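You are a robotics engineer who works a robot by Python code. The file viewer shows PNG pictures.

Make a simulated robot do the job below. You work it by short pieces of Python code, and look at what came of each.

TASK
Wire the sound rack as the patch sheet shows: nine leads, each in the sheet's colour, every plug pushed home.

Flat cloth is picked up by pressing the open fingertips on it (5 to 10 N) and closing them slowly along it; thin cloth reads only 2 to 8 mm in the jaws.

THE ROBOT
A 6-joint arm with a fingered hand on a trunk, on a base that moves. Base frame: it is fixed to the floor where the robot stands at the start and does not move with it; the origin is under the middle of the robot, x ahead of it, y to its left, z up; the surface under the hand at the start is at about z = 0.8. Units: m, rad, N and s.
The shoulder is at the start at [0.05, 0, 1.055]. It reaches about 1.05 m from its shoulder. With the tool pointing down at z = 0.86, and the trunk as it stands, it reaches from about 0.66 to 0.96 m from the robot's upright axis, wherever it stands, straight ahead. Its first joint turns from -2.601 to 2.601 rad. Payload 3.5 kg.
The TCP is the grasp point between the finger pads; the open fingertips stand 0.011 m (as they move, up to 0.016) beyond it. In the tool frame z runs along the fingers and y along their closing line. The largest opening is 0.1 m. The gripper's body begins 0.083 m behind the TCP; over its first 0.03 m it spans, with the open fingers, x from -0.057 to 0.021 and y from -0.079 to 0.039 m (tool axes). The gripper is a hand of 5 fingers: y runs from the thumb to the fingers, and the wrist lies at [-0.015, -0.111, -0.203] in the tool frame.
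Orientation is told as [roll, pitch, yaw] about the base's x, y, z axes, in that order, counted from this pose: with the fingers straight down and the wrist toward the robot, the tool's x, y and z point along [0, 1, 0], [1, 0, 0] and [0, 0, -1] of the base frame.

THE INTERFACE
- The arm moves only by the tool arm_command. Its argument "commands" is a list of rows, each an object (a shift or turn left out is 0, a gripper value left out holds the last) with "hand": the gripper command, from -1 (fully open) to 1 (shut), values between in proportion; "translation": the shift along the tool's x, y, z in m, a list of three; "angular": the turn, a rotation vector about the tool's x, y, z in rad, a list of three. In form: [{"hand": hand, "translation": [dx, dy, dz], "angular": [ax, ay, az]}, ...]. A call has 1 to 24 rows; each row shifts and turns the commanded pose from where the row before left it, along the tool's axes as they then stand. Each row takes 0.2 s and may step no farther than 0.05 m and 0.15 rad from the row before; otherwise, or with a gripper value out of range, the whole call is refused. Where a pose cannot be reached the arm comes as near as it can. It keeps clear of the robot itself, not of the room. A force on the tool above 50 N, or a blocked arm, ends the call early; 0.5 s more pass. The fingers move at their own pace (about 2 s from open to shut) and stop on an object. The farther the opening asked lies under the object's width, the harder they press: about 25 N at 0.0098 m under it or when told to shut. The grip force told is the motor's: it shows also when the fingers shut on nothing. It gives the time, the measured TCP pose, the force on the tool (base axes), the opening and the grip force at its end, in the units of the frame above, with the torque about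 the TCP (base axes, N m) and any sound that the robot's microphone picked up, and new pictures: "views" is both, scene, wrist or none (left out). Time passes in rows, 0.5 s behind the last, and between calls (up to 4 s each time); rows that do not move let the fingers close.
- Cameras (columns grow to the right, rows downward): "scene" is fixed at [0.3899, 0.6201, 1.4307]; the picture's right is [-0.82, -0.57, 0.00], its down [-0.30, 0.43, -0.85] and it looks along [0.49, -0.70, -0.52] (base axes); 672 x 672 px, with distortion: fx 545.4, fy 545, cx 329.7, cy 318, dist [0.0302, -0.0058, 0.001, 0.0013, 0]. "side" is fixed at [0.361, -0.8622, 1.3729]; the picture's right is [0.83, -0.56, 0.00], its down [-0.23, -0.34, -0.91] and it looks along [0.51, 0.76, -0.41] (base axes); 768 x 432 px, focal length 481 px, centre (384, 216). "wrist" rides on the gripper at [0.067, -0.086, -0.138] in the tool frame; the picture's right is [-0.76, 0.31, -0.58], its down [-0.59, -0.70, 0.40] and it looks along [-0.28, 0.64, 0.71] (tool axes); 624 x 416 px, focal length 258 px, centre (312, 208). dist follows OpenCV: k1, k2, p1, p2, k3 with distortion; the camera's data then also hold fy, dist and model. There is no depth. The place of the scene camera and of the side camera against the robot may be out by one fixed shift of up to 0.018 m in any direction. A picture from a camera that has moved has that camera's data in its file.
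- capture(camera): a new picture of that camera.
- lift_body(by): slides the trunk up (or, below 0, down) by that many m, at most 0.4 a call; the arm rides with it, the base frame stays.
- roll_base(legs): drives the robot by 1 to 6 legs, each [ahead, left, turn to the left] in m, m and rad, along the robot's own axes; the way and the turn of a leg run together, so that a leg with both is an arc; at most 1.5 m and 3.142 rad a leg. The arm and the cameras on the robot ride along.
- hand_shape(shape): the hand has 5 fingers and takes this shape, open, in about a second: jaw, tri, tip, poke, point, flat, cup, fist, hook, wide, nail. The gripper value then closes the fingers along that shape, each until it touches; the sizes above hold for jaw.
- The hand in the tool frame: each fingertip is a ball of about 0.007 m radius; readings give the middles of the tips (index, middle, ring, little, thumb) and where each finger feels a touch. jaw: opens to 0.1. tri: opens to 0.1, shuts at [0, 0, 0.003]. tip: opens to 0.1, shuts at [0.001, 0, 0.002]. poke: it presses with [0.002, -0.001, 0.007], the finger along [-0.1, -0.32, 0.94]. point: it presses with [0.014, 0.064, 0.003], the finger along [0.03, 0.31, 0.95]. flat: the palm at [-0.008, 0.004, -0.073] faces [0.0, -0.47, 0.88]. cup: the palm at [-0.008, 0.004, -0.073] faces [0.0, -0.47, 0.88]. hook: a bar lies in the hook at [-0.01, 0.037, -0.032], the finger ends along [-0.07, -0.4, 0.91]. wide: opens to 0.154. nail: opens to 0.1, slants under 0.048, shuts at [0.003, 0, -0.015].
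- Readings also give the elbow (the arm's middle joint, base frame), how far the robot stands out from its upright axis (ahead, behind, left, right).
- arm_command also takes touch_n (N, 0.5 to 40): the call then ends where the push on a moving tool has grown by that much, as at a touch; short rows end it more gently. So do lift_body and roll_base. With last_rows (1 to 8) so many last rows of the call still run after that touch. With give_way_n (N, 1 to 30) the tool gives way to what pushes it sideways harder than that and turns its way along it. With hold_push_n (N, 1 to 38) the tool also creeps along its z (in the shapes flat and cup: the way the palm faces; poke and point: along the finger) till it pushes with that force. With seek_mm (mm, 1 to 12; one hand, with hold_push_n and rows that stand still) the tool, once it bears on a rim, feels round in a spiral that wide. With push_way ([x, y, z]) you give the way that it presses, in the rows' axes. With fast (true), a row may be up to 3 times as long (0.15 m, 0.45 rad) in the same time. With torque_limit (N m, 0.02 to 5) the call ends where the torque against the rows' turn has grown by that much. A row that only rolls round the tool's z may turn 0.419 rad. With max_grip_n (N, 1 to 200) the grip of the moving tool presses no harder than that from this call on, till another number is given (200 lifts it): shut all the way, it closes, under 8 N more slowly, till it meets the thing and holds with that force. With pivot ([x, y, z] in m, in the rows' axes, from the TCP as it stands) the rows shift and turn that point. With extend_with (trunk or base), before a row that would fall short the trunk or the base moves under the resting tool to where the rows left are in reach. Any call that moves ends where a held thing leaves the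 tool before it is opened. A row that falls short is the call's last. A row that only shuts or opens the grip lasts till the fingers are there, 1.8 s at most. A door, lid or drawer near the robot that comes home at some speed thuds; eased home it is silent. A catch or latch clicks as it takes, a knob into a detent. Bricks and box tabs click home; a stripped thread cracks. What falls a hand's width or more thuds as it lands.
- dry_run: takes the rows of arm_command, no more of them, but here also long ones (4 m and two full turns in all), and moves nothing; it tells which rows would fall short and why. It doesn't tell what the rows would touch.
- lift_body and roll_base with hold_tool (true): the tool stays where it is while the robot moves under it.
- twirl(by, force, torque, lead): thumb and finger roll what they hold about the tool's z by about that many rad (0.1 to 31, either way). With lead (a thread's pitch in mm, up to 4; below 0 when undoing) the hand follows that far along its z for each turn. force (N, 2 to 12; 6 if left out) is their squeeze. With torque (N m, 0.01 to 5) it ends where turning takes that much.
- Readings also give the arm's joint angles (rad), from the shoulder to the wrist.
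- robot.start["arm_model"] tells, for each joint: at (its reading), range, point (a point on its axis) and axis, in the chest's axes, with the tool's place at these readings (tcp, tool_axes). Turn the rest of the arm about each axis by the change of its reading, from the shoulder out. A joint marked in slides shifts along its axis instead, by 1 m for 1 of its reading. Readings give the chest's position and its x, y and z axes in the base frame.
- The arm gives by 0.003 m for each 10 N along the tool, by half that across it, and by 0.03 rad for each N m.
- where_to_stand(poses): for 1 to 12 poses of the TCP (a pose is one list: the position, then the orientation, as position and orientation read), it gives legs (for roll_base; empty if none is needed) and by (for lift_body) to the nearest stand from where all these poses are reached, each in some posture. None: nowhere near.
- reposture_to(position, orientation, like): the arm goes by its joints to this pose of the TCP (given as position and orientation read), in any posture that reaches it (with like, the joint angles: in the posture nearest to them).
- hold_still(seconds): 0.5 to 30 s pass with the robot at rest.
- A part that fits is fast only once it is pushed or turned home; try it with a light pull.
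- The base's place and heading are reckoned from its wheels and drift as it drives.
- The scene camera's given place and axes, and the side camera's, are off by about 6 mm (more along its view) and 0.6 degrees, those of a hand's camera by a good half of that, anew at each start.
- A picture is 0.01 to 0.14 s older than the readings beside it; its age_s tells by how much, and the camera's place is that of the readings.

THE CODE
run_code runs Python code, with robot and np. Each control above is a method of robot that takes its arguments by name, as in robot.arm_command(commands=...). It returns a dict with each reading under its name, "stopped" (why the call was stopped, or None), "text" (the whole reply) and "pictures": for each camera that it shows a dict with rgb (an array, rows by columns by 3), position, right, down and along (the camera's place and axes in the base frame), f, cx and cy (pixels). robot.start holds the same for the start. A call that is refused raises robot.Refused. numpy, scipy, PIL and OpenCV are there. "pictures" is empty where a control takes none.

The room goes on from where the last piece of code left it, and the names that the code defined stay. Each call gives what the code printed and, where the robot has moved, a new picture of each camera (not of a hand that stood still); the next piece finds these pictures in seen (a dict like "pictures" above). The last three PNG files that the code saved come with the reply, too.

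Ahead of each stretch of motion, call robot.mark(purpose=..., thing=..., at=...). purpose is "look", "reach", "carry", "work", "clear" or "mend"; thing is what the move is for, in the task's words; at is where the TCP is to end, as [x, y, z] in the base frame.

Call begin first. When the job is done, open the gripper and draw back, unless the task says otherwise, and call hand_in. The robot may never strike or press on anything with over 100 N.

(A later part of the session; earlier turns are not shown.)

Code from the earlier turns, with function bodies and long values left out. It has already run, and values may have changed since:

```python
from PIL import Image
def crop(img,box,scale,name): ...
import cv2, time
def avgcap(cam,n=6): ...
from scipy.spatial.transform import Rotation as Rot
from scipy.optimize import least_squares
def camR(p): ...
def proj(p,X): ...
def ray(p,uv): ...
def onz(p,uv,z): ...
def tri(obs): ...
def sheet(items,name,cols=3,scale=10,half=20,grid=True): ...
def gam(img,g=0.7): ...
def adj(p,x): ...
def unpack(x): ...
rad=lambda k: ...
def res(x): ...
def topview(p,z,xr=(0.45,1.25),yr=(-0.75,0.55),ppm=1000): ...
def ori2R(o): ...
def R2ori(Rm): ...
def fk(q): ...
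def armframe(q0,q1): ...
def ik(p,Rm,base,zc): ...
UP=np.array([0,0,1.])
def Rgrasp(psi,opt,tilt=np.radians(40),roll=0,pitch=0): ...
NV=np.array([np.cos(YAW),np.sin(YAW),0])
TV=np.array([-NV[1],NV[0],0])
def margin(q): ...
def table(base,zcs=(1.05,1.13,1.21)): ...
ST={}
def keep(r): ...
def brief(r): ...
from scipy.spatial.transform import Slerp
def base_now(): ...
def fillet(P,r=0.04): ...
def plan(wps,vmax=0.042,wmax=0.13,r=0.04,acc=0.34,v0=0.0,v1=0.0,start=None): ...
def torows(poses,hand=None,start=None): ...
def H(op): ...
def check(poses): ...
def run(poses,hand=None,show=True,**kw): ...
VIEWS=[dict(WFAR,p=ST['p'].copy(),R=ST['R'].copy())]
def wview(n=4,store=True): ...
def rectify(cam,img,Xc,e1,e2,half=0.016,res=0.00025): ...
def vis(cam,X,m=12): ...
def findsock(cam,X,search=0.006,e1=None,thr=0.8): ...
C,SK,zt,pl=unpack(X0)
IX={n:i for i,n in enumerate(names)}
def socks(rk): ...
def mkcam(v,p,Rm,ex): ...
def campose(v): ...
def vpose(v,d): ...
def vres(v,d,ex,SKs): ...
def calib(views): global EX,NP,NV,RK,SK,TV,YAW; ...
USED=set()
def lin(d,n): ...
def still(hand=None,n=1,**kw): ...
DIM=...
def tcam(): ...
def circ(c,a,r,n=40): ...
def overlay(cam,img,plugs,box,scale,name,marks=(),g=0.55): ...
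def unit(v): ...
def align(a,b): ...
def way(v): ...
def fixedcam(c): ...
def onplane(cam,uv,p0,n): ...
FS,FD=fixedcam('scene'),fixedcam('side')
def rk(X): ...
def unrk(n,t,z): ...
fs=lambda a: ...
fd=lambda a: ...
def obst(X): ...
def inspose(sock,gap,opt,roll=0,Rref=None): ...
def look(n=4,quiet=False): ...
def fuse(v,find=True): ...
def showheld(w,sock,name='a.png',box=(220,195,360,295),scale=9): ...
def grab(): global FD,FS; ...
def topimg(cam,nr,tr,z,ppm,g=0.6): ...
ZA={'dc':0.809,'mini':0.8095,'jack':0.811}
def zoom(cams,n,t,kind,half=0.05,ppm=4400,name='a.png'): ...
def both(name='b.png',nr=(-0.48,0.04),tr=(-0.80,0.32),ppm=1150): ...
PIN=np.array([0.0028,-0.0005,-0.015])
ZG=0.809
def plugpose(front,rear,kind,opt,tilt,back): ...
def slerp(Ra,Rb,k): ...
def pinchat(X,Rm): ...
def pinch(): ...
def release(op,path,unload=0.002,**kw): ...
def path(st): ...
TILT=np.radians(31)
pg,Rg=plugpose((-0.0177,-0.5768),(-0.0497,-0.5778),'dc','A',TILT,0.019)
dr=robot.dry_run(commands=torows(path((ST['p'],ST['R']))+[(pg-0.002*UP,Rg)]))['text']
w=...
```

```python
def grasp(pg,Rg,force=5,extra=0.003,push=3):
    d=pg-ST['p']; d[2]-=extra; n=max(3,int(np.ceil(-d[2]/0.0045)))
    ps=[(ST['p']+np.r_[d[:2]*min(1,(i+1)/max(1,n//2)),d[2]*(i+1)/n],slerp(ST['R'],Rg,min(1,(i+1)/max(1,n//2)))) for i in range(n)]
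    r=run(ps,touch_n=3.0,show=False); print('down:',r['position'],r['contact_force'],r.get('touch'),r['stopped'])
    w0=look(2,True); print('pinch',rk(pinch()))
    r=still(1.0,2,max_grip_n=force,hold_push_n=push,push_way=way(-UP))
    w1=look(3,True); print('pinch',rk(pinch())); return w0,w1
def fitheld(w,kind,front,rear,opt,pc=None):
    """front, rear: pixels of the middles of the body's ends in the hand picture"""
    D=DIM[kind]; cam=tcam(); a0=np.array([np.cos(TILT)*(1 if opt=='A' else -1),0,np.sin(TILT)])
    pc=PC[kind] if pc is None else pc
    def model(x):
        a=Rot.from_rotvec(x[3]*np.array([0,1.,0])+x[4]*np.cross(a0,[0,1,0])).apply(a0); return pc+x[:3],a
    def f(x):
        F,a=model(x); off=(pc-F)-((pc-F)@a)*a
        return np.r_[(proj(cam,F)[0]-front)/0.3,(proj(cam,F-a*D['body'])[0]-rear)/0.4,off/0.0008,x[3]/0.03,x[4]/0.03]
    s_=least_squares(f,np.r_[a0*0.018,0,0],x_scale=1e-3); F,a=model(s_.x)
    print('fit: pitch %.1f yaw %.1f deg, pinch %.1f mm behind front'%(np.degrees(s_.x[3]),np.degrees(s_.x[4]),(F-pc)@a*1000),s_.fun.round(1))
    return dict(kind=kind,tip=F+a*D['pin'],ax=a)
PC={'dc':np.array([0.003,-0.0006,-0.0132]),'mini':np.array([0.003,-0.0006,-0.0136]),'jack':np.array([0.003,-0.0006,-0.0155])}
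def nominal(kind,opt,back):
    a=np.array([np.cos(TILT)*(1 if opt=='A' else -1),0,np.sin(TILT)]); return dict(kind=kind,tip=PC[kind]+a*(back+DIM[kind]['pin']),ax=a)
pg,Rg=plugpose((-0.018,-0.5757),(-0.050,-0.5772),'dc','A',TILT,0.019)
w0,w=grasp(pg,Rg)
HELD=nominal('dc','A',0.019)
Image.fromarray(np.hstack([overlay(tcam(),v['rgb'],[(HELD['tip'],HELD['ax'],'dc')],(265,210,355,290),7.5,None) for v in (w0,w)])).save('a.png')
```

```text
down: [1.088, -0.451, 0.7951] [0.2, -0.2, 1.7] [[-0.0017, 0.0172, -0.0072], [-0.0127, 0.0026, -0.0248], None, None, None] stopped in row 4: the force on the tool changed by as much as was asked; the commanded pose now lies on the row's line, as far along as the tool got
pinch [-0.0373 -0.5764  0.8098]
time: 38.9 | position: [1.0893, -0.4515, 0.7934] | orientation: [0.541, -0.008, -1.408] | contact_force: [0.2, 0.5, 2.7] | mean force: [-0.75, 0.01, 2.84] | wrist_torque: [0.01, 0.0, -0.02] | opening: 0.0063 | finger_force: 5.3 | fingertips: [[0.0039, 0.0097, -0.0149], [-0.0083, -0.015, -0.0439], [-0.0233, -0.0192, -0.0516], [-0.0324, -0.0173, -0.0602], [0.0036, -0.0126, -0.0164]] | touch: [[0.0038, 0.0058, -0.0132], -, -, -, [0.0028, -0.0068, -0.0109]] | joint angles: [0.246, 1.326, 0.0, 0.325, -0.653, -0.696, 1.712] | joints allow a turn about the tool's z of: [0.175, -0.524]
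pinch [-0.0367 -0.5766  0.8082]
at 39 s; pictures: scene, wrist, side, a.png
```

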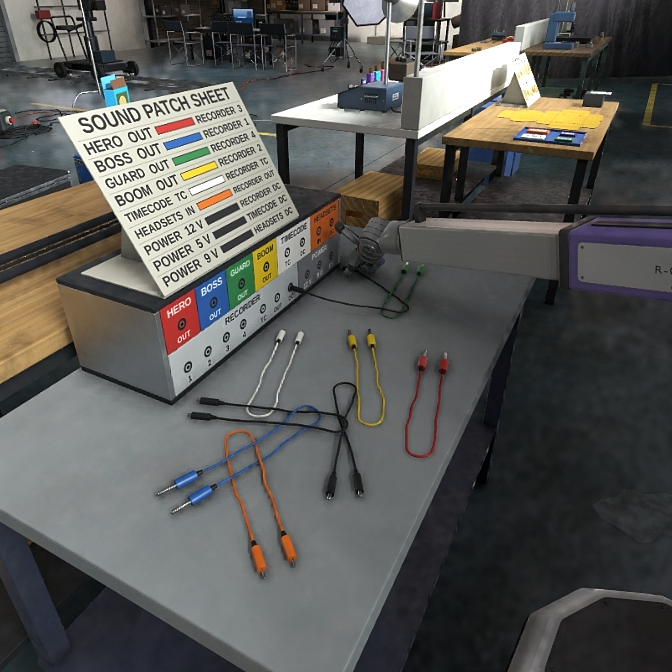

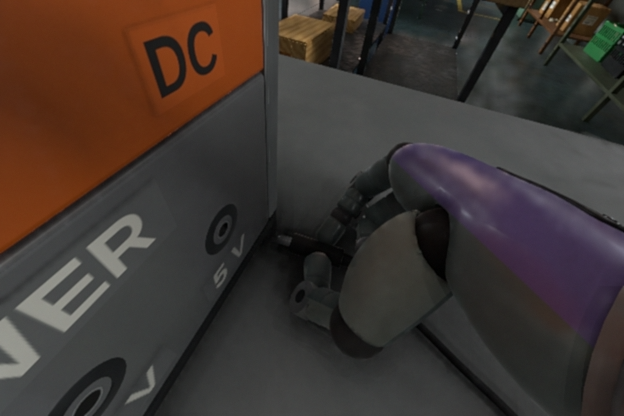

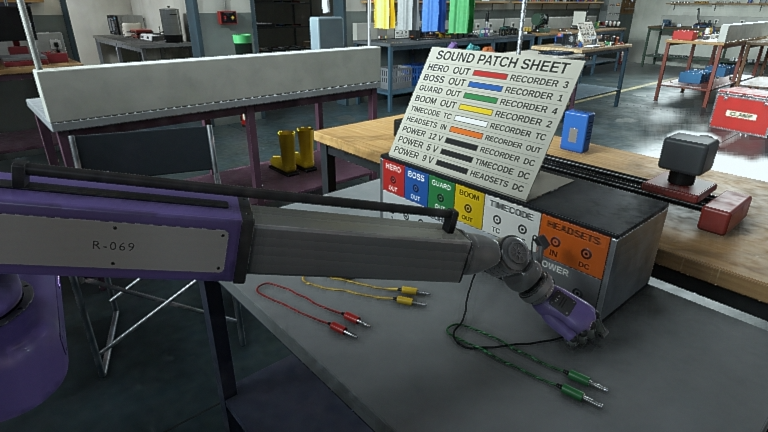

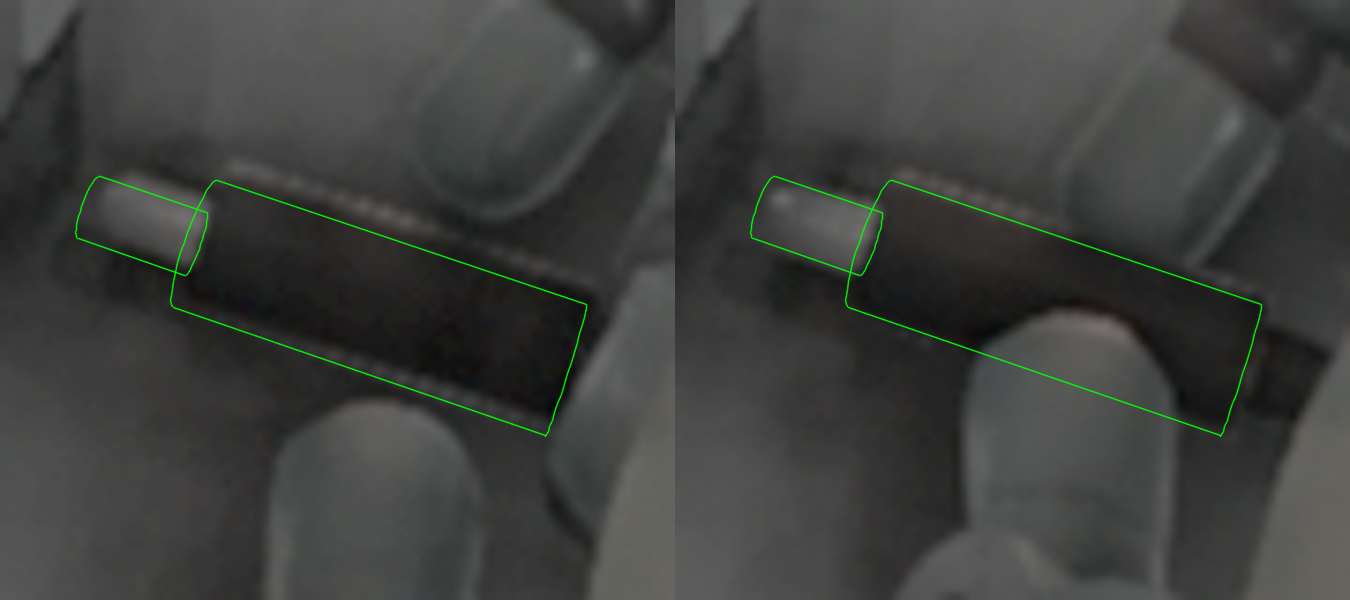

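```python
def carry(sock,opt,roll,via=None,gap=0.007,lift=0.03,grip=14,speed=0.8,what='plug',dry=False,r=0.04):
    pp,Rp=inspose(sock,gap,opt,roll); p0,R_=ST['p'],ST['R']
    wps=[(p0+lift*UP,R_,0.3)]+[(v[0],v[1],speed) for v in (via(pp,Rp) if via else [])]+[(pp-0.02*NV,Rp,speed),(pp,Rp,0.35)]
    ps=plan(wps,r=r); ps.append(ps[-1]); check(ps+[inspose(sock,-DIM[HELD['kind']]['pin']-0.002,opt,roll)])
    if dry:
        print(robot.dry_run(commands=torows(ps[1::2]+[inspose(sock,-DIM[HELD['kind']]['pin']-0.003,opt,roll)]))['text']); return ps
    robot.mark(purpose="carry",thing=what,at=[float(x) for x in pp])
    r_=run(ps,1.0,max_grip_n=grip); w=look(); showheld(w,sock); return w
HELD['tip']=HELD['tip']-0.0003*HELD['ax']
w=carry('P12','A',0.22,what="black lead's plug to POWER 12 V",grip=10,lift=0.035)
```

```text
12 rows; clear {'rack': (0.012, 'thumbip'), 'sheet': (0.017, 'cam'), 'table': (0.012, 'thumbip')} slide 0.268..0.323 q5 -0.91..-0.71 |q4| 0.64 |q6| 1.79 dq 0.04
time: 41.4 | position: [1.0714, -0.2925, 0.8434] | orientation: [0.545, 0.219, -1.447] | contact_force: [-0.2, -0.1, -0.2] | wrist_torque: [-0.01, 0.03, -0.03] | opening: 0.0058 | finger_force: 4.9 | fingertips: [[0.0039, 0.0097, -0.0149], [-0.0086, -0.0155, -0.0457], [-0.0233, -0.0184, -0.0534], [-0.0321, -0.0176, -0.06], [0.0033, -0.0117, -0.0139]] | touch: [[0.0033, 0.0057, -0.0132], -, -, -, [0.0028, -0.0064, -0.0134]] | joint angles: [0.087, 1.407, 0.0, 0.279, -0.45, -0.899, 1.785] | joints allow a turn about the tool's z of: [0.524, -0.873]
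   off target mm [1.3 0.4 1.1] rad [-0.001 -0.004  0.006]
look: socks ['TC_DC', 'HS_IN'] d [-1.1  1.8 -0.1 -0.3  0.5 -2.4] res [0.06 0.09]
tip-socket (n,t,z) mm [-6.6  2.2  1.1] axis t,z deg [0.2 0.2]
at 41 s; pictures: scene, wrist, side, a.png
```

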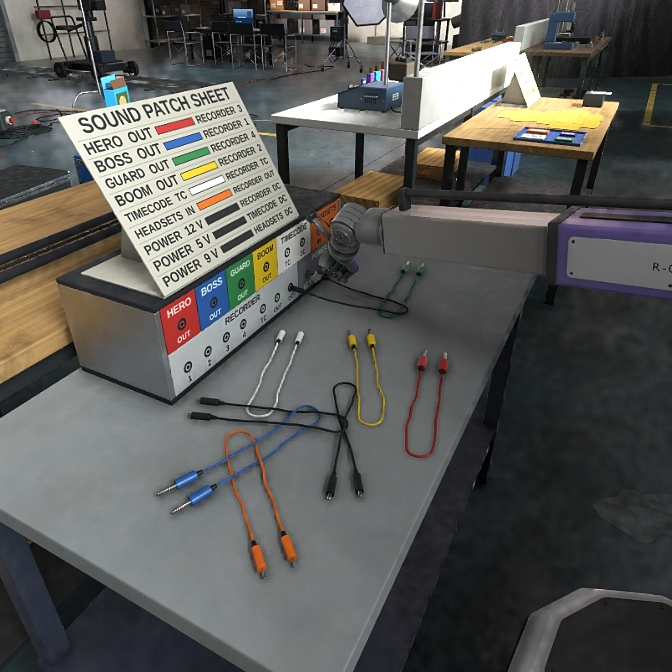

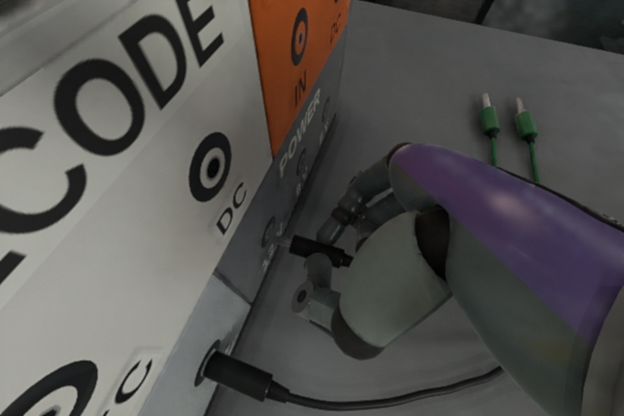

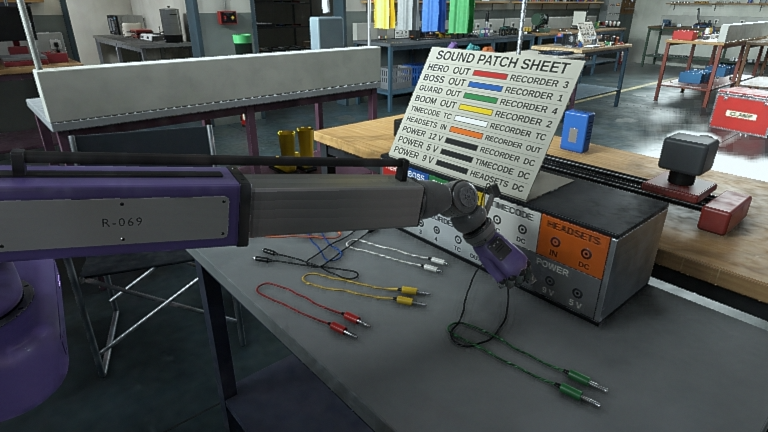

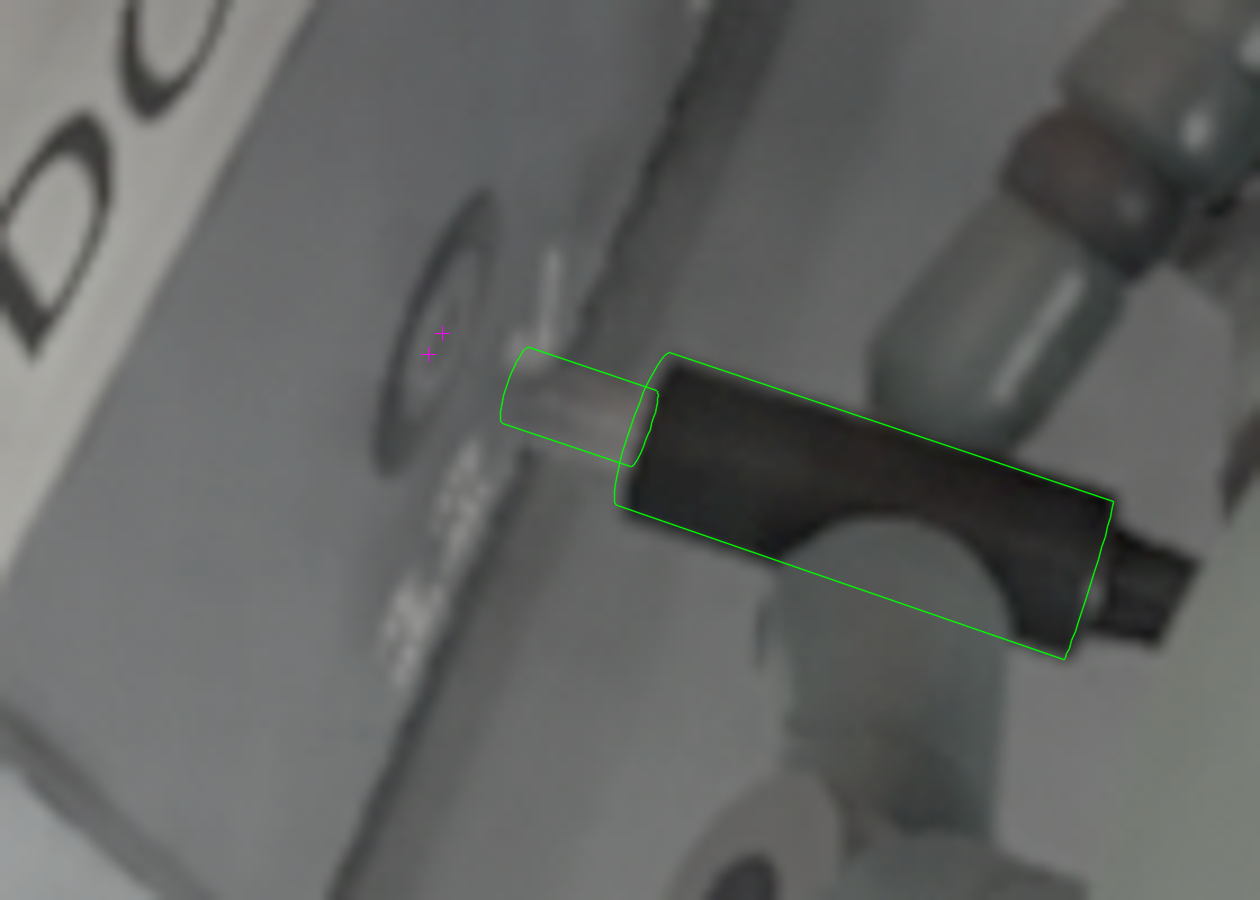

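```python
px=lambda a,box=(220,195),s=9:np.array(a)/s+box
def err(sock):
    return rk(ST['p']+ST['R']@HELD['tip'])-rk(SK[IX[sock]])
def enter(sock,what,dz=0.0,depth=None,touch=3.0,grip=25):
    D=DIM[HELD['kind']]; depth=D['pin']-0.004 if depth is None else depth
    pp,Rp=inspose(sock,0.002,None,Rref=ST['R']); pp=pp+dz*UP
    robot.mark(purpose="work",thing=what,at=[float(x) for x in pp+(0.002+D['pin'])*NV])
    d=pp-ST['p']; dn=d@NV
    ps=[(ST['p']+(d-dn*NV)*min(1,k*1.6)+dn*NV*k,slerp(ST['R'],Rp,min(1,k*1.6))) for k in (0.35,0.7,1.0)]
    s=0
    while s<depth+0.002-1e-6:
        s=min(depth+0.002,s+(0.0025 if s<0.007 else 0.0048)); ps.append((pp+s*NV,Rp))
    r=run(ps,1.0,touch_n=touch,max_grip_n=grip); w=look(3); e=err(sock); print('entered',(e*1000).round(1)); return w,e,r
def home(sock,over=0.003,touch=16):
    D=DIM[HELD['kind']]; e=err(sock); rest=D['pin']-e[0]+over
    r=run(lin(rest*NV,max(3,int(np.ceil(rest/0.003)))),1.0,touch_n=touch,max_grip_n=25); w=look(3); showheld(w,sock)
    if 'snap' in r['text']: USED.add(sock)
    return w,r
HELD=fitheld(w,'dc',px((650,437)),px((1093,583)),'A'); print(err('P12'))
w,e,r=enter('P12',"black lead's plug into POWER 12 V")
showheld(w,'P12','b.png')
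if e[0]>0.003 and r['finger_force']>15: w,r=home('P12')
```

```text
fit: pitch -0.5 yaw -0.3 deg, pinch 18.2 mm behind front [-0.4 -0.2  0.5  0.2  0.2  0.1 -0.4 -0.3 -0.2]
[-0.0071  0.0026  0.0006]
time: 43.2 | position: [1.0814, -0.2947, 0.8411] | orientation: [0.551, 0.223, -1.455] | contact_force: [-1.0, 0.8, 0.2] | wrist_torque: [-0.02, -0.02, 0.01] | opening: 0.0036 | finger_force: 14.7 | fingertips: [[0.0041, 0.0089, -0.016], [-0.0077, -0.0149, -0.0493], [-0.0232, -0.0185, -0.0551], [-0.0332, -0.0185, -0.0624], [0.0017, -0.0108, -0.0154]] | touch: [[0.0013, 0.006, -0.0107], -, -, -, [0.0009, -0.0054, -0.009]] | joint angles: [0.089, 1.407, 0.0, 0.29, -0.45, -0.897, 1.796] | joints allow a turn about the tool's z of: [0.524, -0.873]
   off target mm [-1.8 -3.2 -1.6] rad [ 0.004 -0.002  0.004]
look: socks ['TC_DC', 'HS_IN'] d [-0.7  1.5  1.5 -0.8  1.2 -2.5] res [0.06 0.07]
entered [ 2.9 -1.4 -0. ]
tip-socket (n,t,z) mm [ 2.9 -1.4 -0. ] axis t,z deg [0.1 0.1]
at 43 s; pictures: scene, wrist, side, b.png
```

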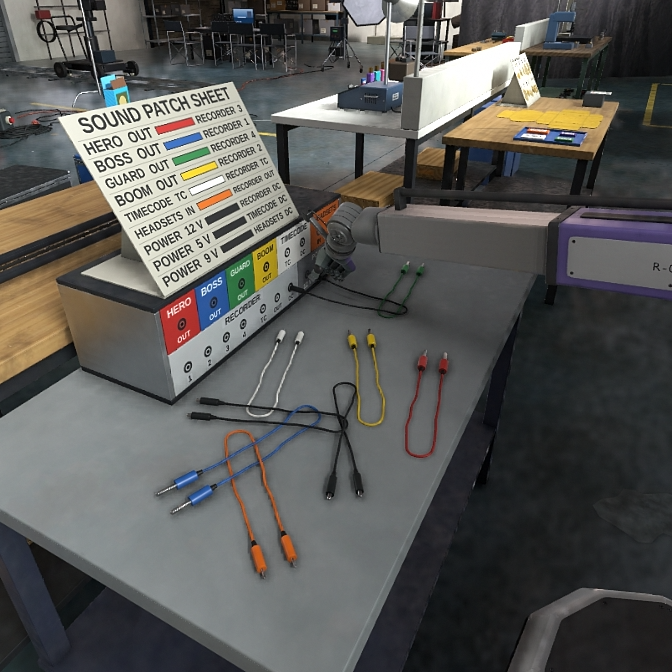

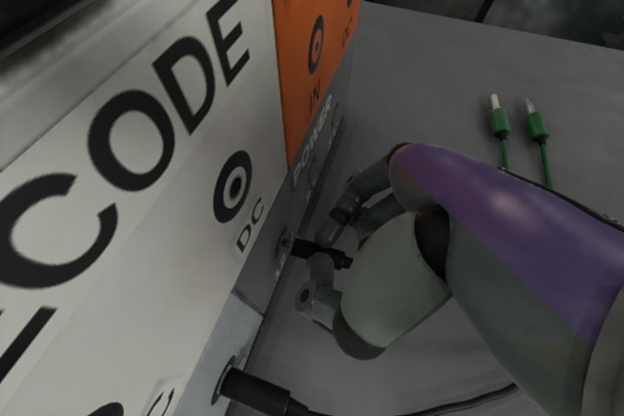

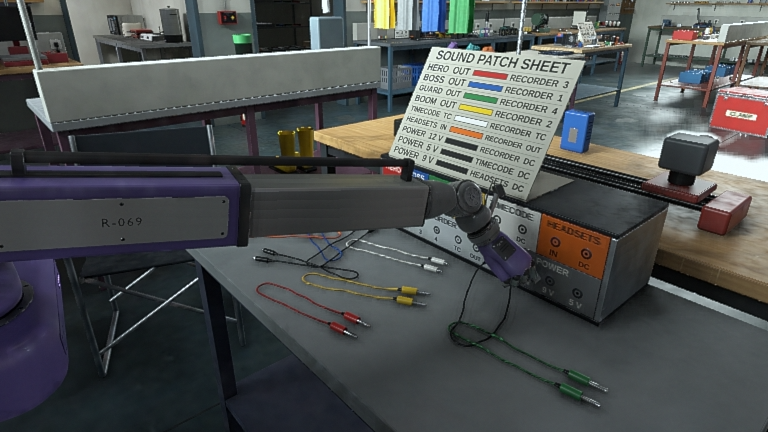

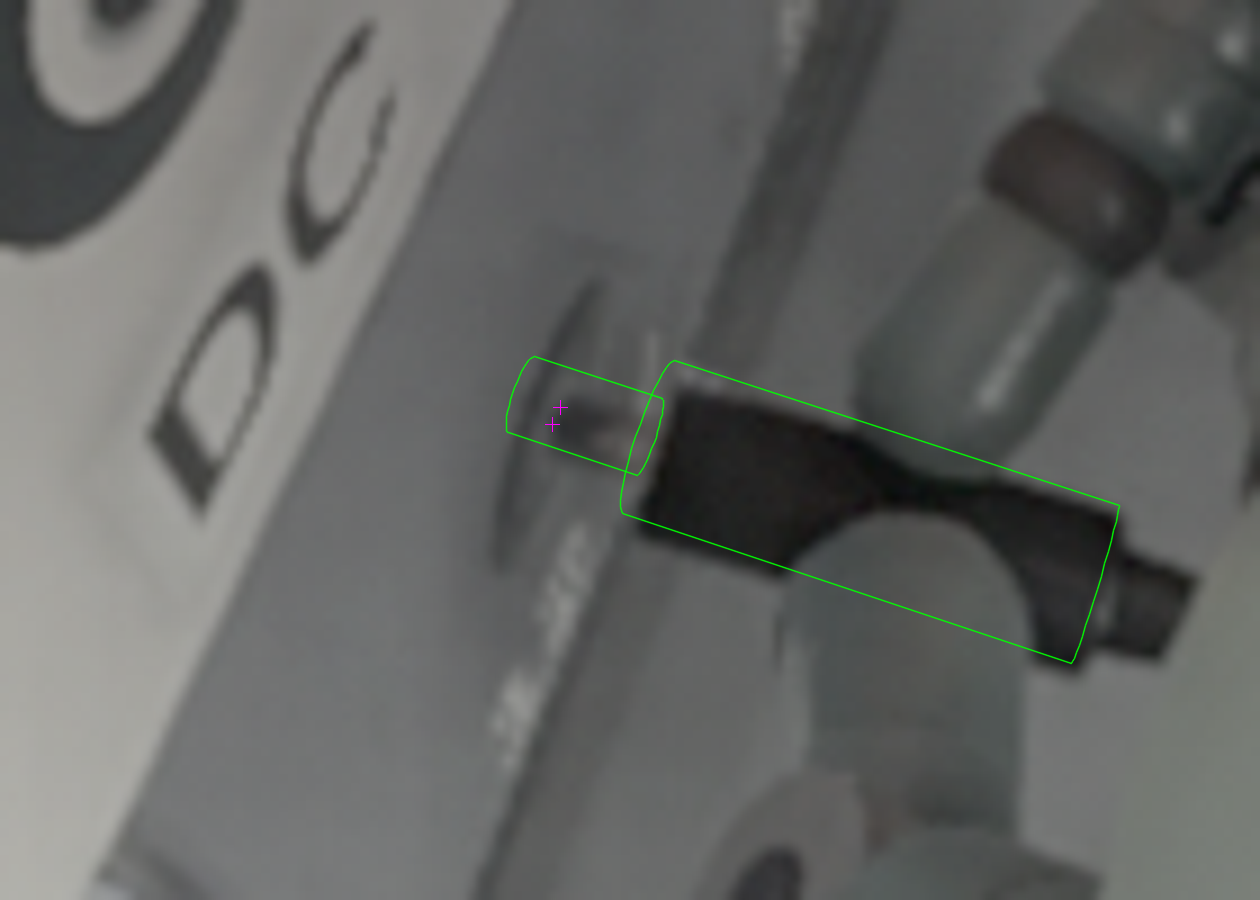

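```python
def home(sock,over=0.003,touch=16,corr=np.zeros(3)):
    D=DIM[HELD['kind']]; e=err(sock); rest=D['pin']-e[0]+over; n=max(3,int(np.ceil(rest/0.003)))
    ps=[(ST['p']+corr*min(1,(i+1)/1.5)+rest*NV*(i+1)/n,ST['R']) for i in range(n)]
    r=run(ps,1.0,touch_n=touch,max_grip_n=25); w=look(3); showheld(w,sock)
    if 'snap' in r['text']: USED.add(sock)
    return w,r
w,r=home('P12',over=0.004,corr=0.0012*TV)
```

```text
time: 44.4 | position: [1.0895, -0.2922, 0.8417] | orientation: [0.551, 0.223, -1.457] | contact_force: [-11.9, -1.0, 1.4] | wrist_torque: [0.01, -0.1, -0.03] | opening: 0.002 | finger_force: 24.8 | fingertips: [[0.0044, 0.0091, -0.0153], [-0.0077, -0.0149, -0.0493], [-0.0233, -0.0185, -0.0563], [-0.0334, -0.018, -0.0629], [0.0009, -0.0106, -0.0153]] | touch: [[0.0001, 0.0067, -0.0095], -, -, -, [0.0001, -0.0045, -0.0083]] | joint angles: [0.086, 1.408, 0.0, 0.297, -0.452, -0.901, 1.801] | joints allow a turn about the tool's z of: [0.349, -0.873] | heard: snap
   off target mm [-1.6 -1.5 -0.9] rad [ 0.001 -0.001  0.   ]
look: socks ['TC_DC'] d [-2.2  0.6  0.7 -0.   0.7 -0.3] res [0.]
tip-socket (n,t,z) mm [ 9.6 -0.6 -0.3] axis t,z deg [0.1 0.1]
at 44 s; pictures: scene, wrist, side, a.png
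```

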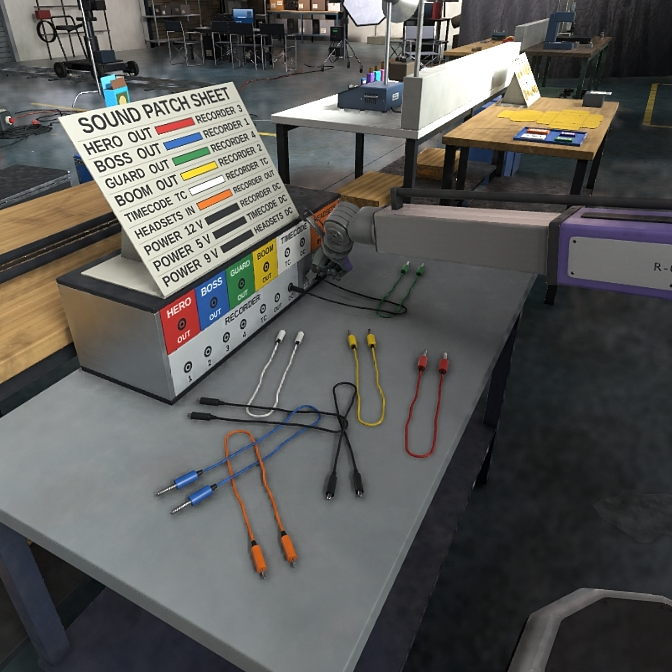

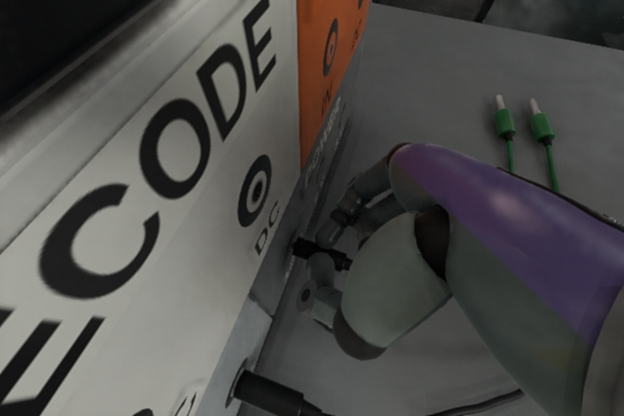

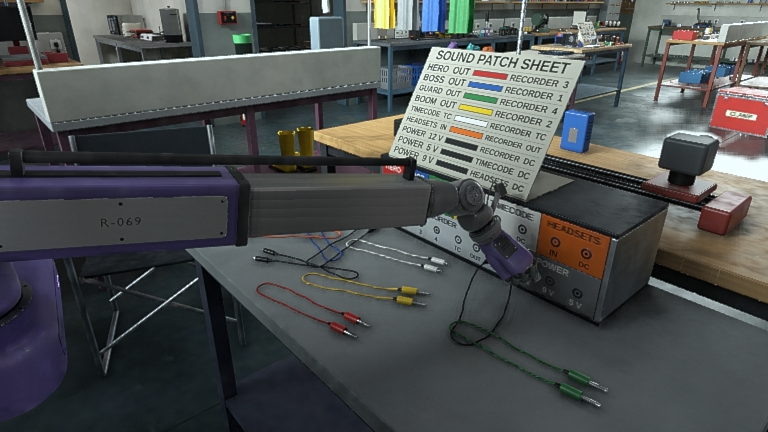

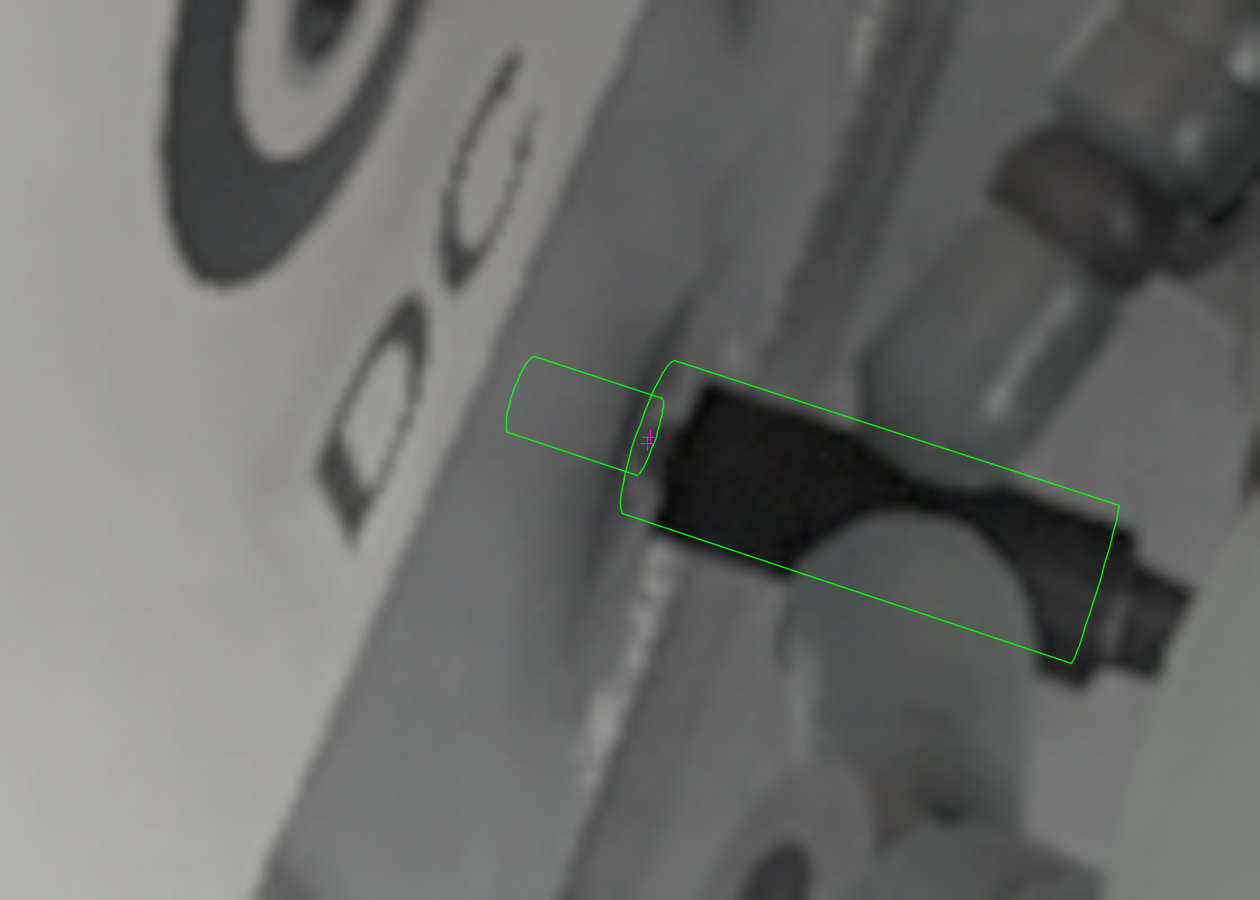

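```python
def seated(sock,kind): return (SK[IX[sock]]+NV*DIM[kind]['pin'],NV,kind)
v=VIEWS[-3]
a=overlay(v['cam'],v['rgb'],[seated('R_DC','dc')],(185,325,305,416),8,None)
b=overlay(w['cam'],w['rgb'],[seated('P12','dc')],(275,210,355,301),8,None)
Image.fromarray(np.hstack([a,b])).save('a.png')
grab(); overlay(FS,FS['rgb'],[seated('R_DC','dc')],(270,265,330,310),18,'b.png')
```

```text
at 44 s; pictures: a.png, b.png
```

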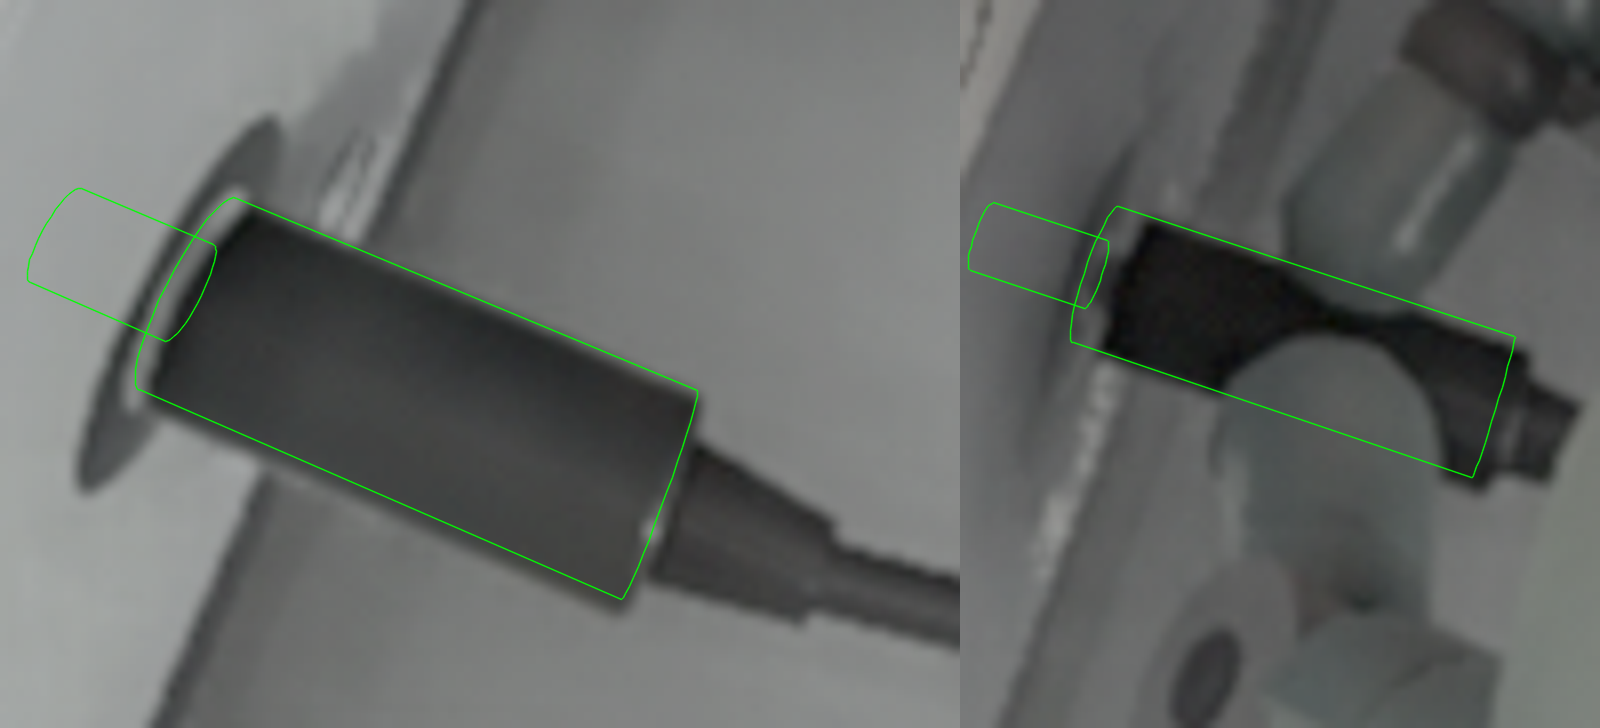

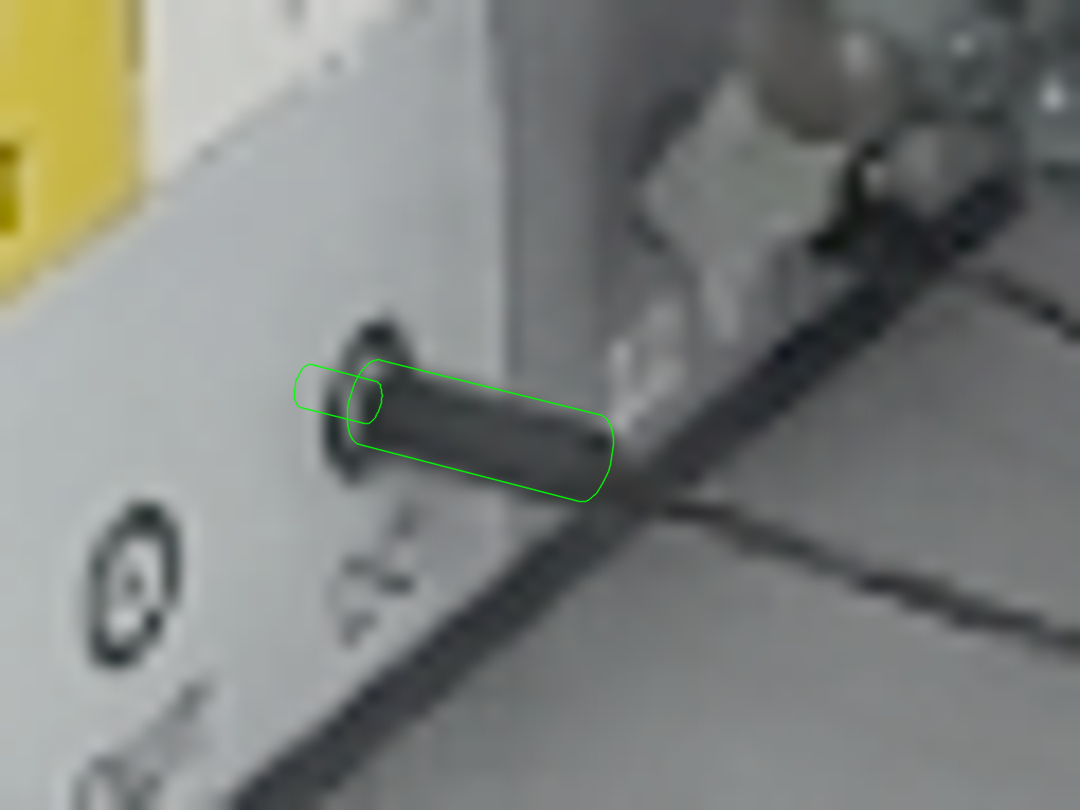

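```python
wb=w
r=run(lin(0.0025*NV,2),1.0); w=look(3); print(err('P12'))
a=overlay(wb['cam'],wb['rgb'],[seated('P12','dc')],(275,210,355,301),8,None)
b=overlay(w['cam'],w['rgb'],[seated('P12','dc')],(275,210,355,301),8,None)
Image.fromarray(np.hstack([a,b])).save('a.png')
```

```text
time: 44.9 | position: [1.0891, -0.2923, 0.843] | orientation: [0.551, 0.223, -1.457] | contact_force: [-14.9, -0.7, 1.6] | wrist_torque: [-0.01, -0.1, -0.06] | opening: 0.002 | finger_force: 24.7 | fingertips: [[0.0044, 0.0091, -0.0153], [-0.0077, -0.0149, -0.0493], [-0.0233, -0.0185, -0.0563], [-0.0334, -0.018, -0.0629], [0.0009, -0.0106, -0.0153]] | touch: [[-0.0002, 0.006, -0.0101], -, -, -, [0.0001, -0.0049, -0.0091]] | joint angles: [0.086, 1.408, 0.0, 0.298, -0.452, -0.901, 1.803] | joints allow a turn about the tool's z of: [0.349, -0.873]
   off target mm [-0.7 -1.   0.6] rad [ 0.    -0.001  0.   ]
look: socks ['TC_DC', 'HS_IN'] d [-0.1  1.2 -0.  -0.6  0.1 -2. ] res [0.06 0.1 ]
[ 0.0114 -0.0003  0.0004]
at 45 s; pictures: scene, wrist, side, a.png
```

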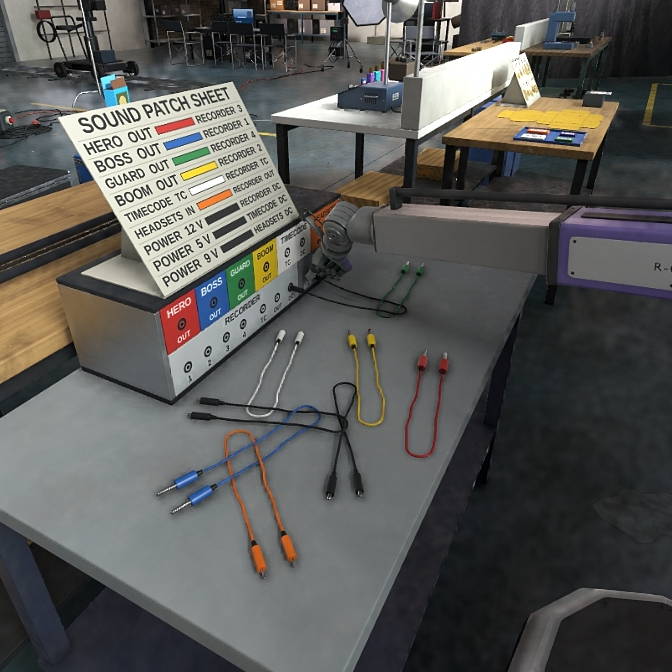

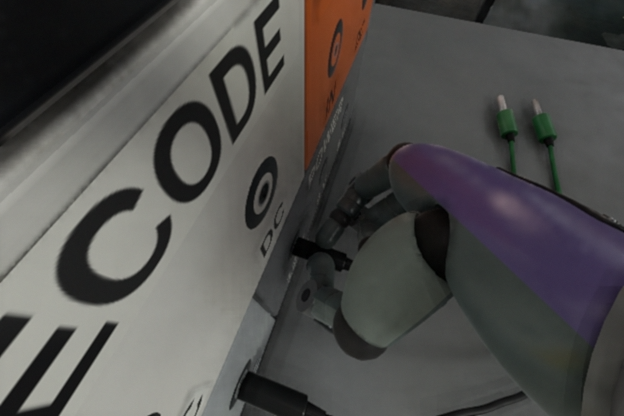

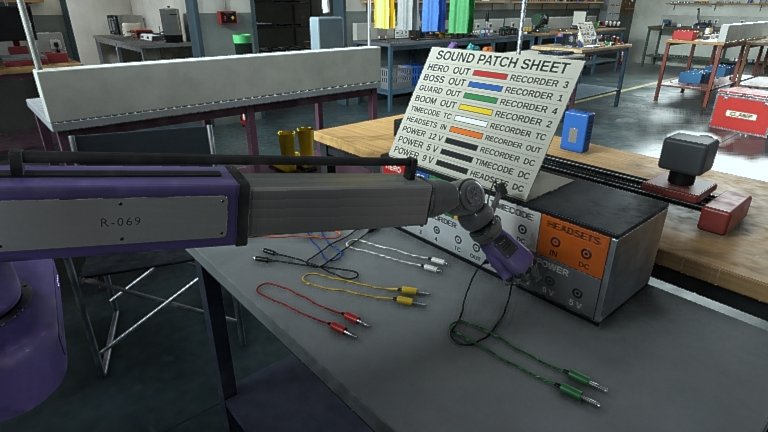

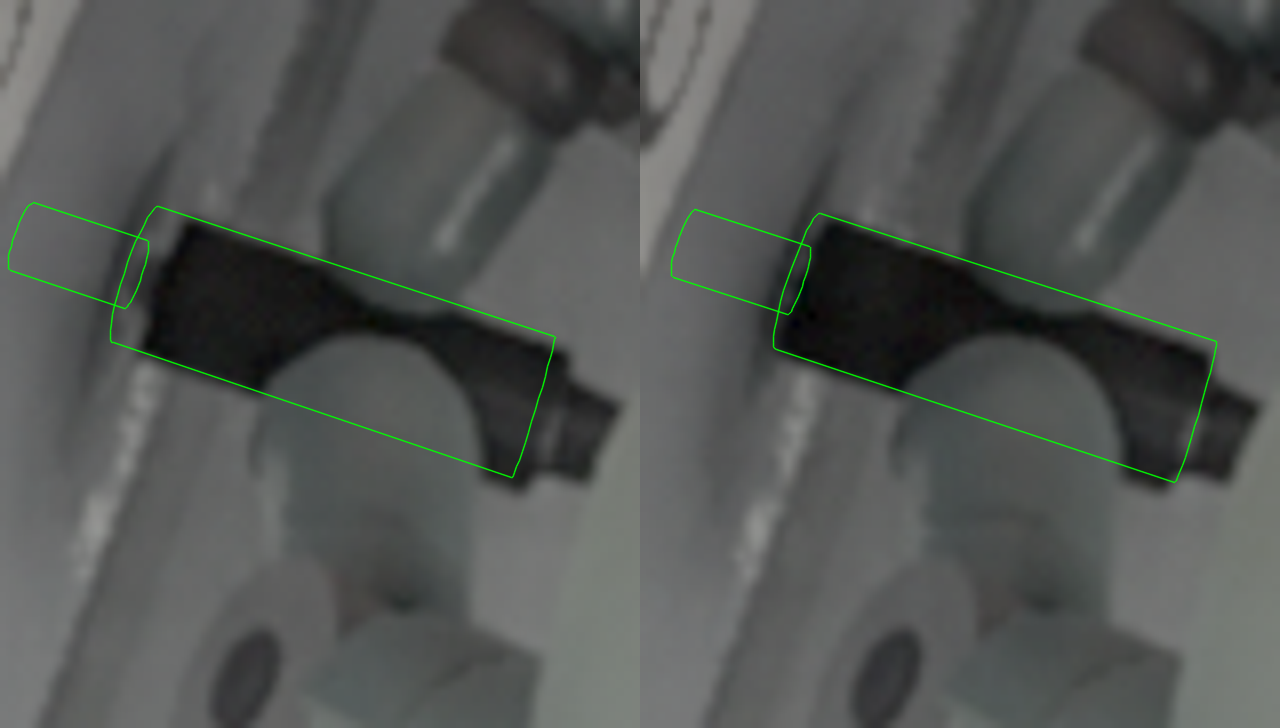

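```python
DIM['dc'].update(body=0.0305,pin=0.010)
v=VIEWS[7]; T=lambda X:v['tR'].T@(X-v['tp'])
fS=lambda a:np.array(a)/14+[310,225]; fD=lambda a:np.array(a)/14+[490,260]
print('thumb IP disc',T(tri([(v['cam'],(293.9,312.2)),(FS,fS((222,765)))])))
print('thumb MCP',T(tri([(v['cam'],(362,335)),(FS,fS((345,680)))])))
print('index MCP',T(tri([(v['cam'],(402,160)),(FD,fD((880,315)))])))
print('index PIP',T(tri([(v['cam'],(365,182)),(FD,fD((1005,575)))])))
for x in (0.002,0.011): print('thumb disc if x=',x,onplane(tcam(),(293.9,312.2),np.array([x,0,0]),np.array([1.,0,0])))
for x in (0.003,0.005): print('index DIP if x=',x,onplane(tcam(),(343.5,210),np.array([x,0,0]),np.array([1.,0,0])),'PIP',onplane(tcam(),(365,182),np.array([x+0.002,0,0]),np.array([1.,0,0])))
for nm,a,x in[('mid MCP',(812,440),-0.011),('ring MCP',(672,528),-0.03),('lit MCP',(545,600),-0.048),('lit PIP',(575,720),-0.043),('ring PIP',(710,700),-0.028),('mid PIP',(830,650),-0.011)]:
    print(nm,[T(onplane(FD,fD(a),v['tp']+v['tR']@np.array([0,y,0]),v['tR'][:,1])) for y in (0.02,0.03)])
crop(gam(v['rgb'],0.55),(270,130,440,370),5,'a.png')
both()
```

```text
thumb IP disc [ 0.0099 -0.0432 -0.0203]
thumb MCP [-0.0027 -0.0502 -0.0551]
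index MCP [ 0.0128  0.0293 -0.078 ]
index PIP [ 0.0053  0.0475 -0.0407]
thumb disc if x= 0.002 [ 0.002  -0.0374 -0.0062]
thumb disc if x= 0.011 [ 0.011  -0.044  -0.0238]
index DIP if x= 0.003 [ 0.003   0.03   -0.0242] PIP [ 0.005   0.0436 -0.0423]
index DIP if x= 0.005 [ 0.005   0.0264 -0.0276] PIP [ 0.007   0.0395 -0.0453]
mid MCP [array([ 0.0081,  0.02  , -0.0504]), array([-0.0036,  0.03  , -0.0714])]
ring MCP [array([-0.0224,  0.02  , -0.067 ]), array([-0.0333,  0.03  , -0.0875])]
lit MCP [array([-0.0485,  0.02  , -0.0827]), array([-0.0588,  0.03  , -0.1028])]
lit PIP [array([-0.0485,  0.02  , -0.055 ]), array([-0.0588,  0.03  , -0.0759])]
ring PIP [array([-0.0226,  0.02  , -0.0268]), array([-0.0335,  0.03  , -0.0484])]
mid PIP [array([ 0.0032,  0.02  , -0.0065]), array([-0.0085,  0.03  , -0.0287])]
at 45 s; pictures: a.png, b.png
```

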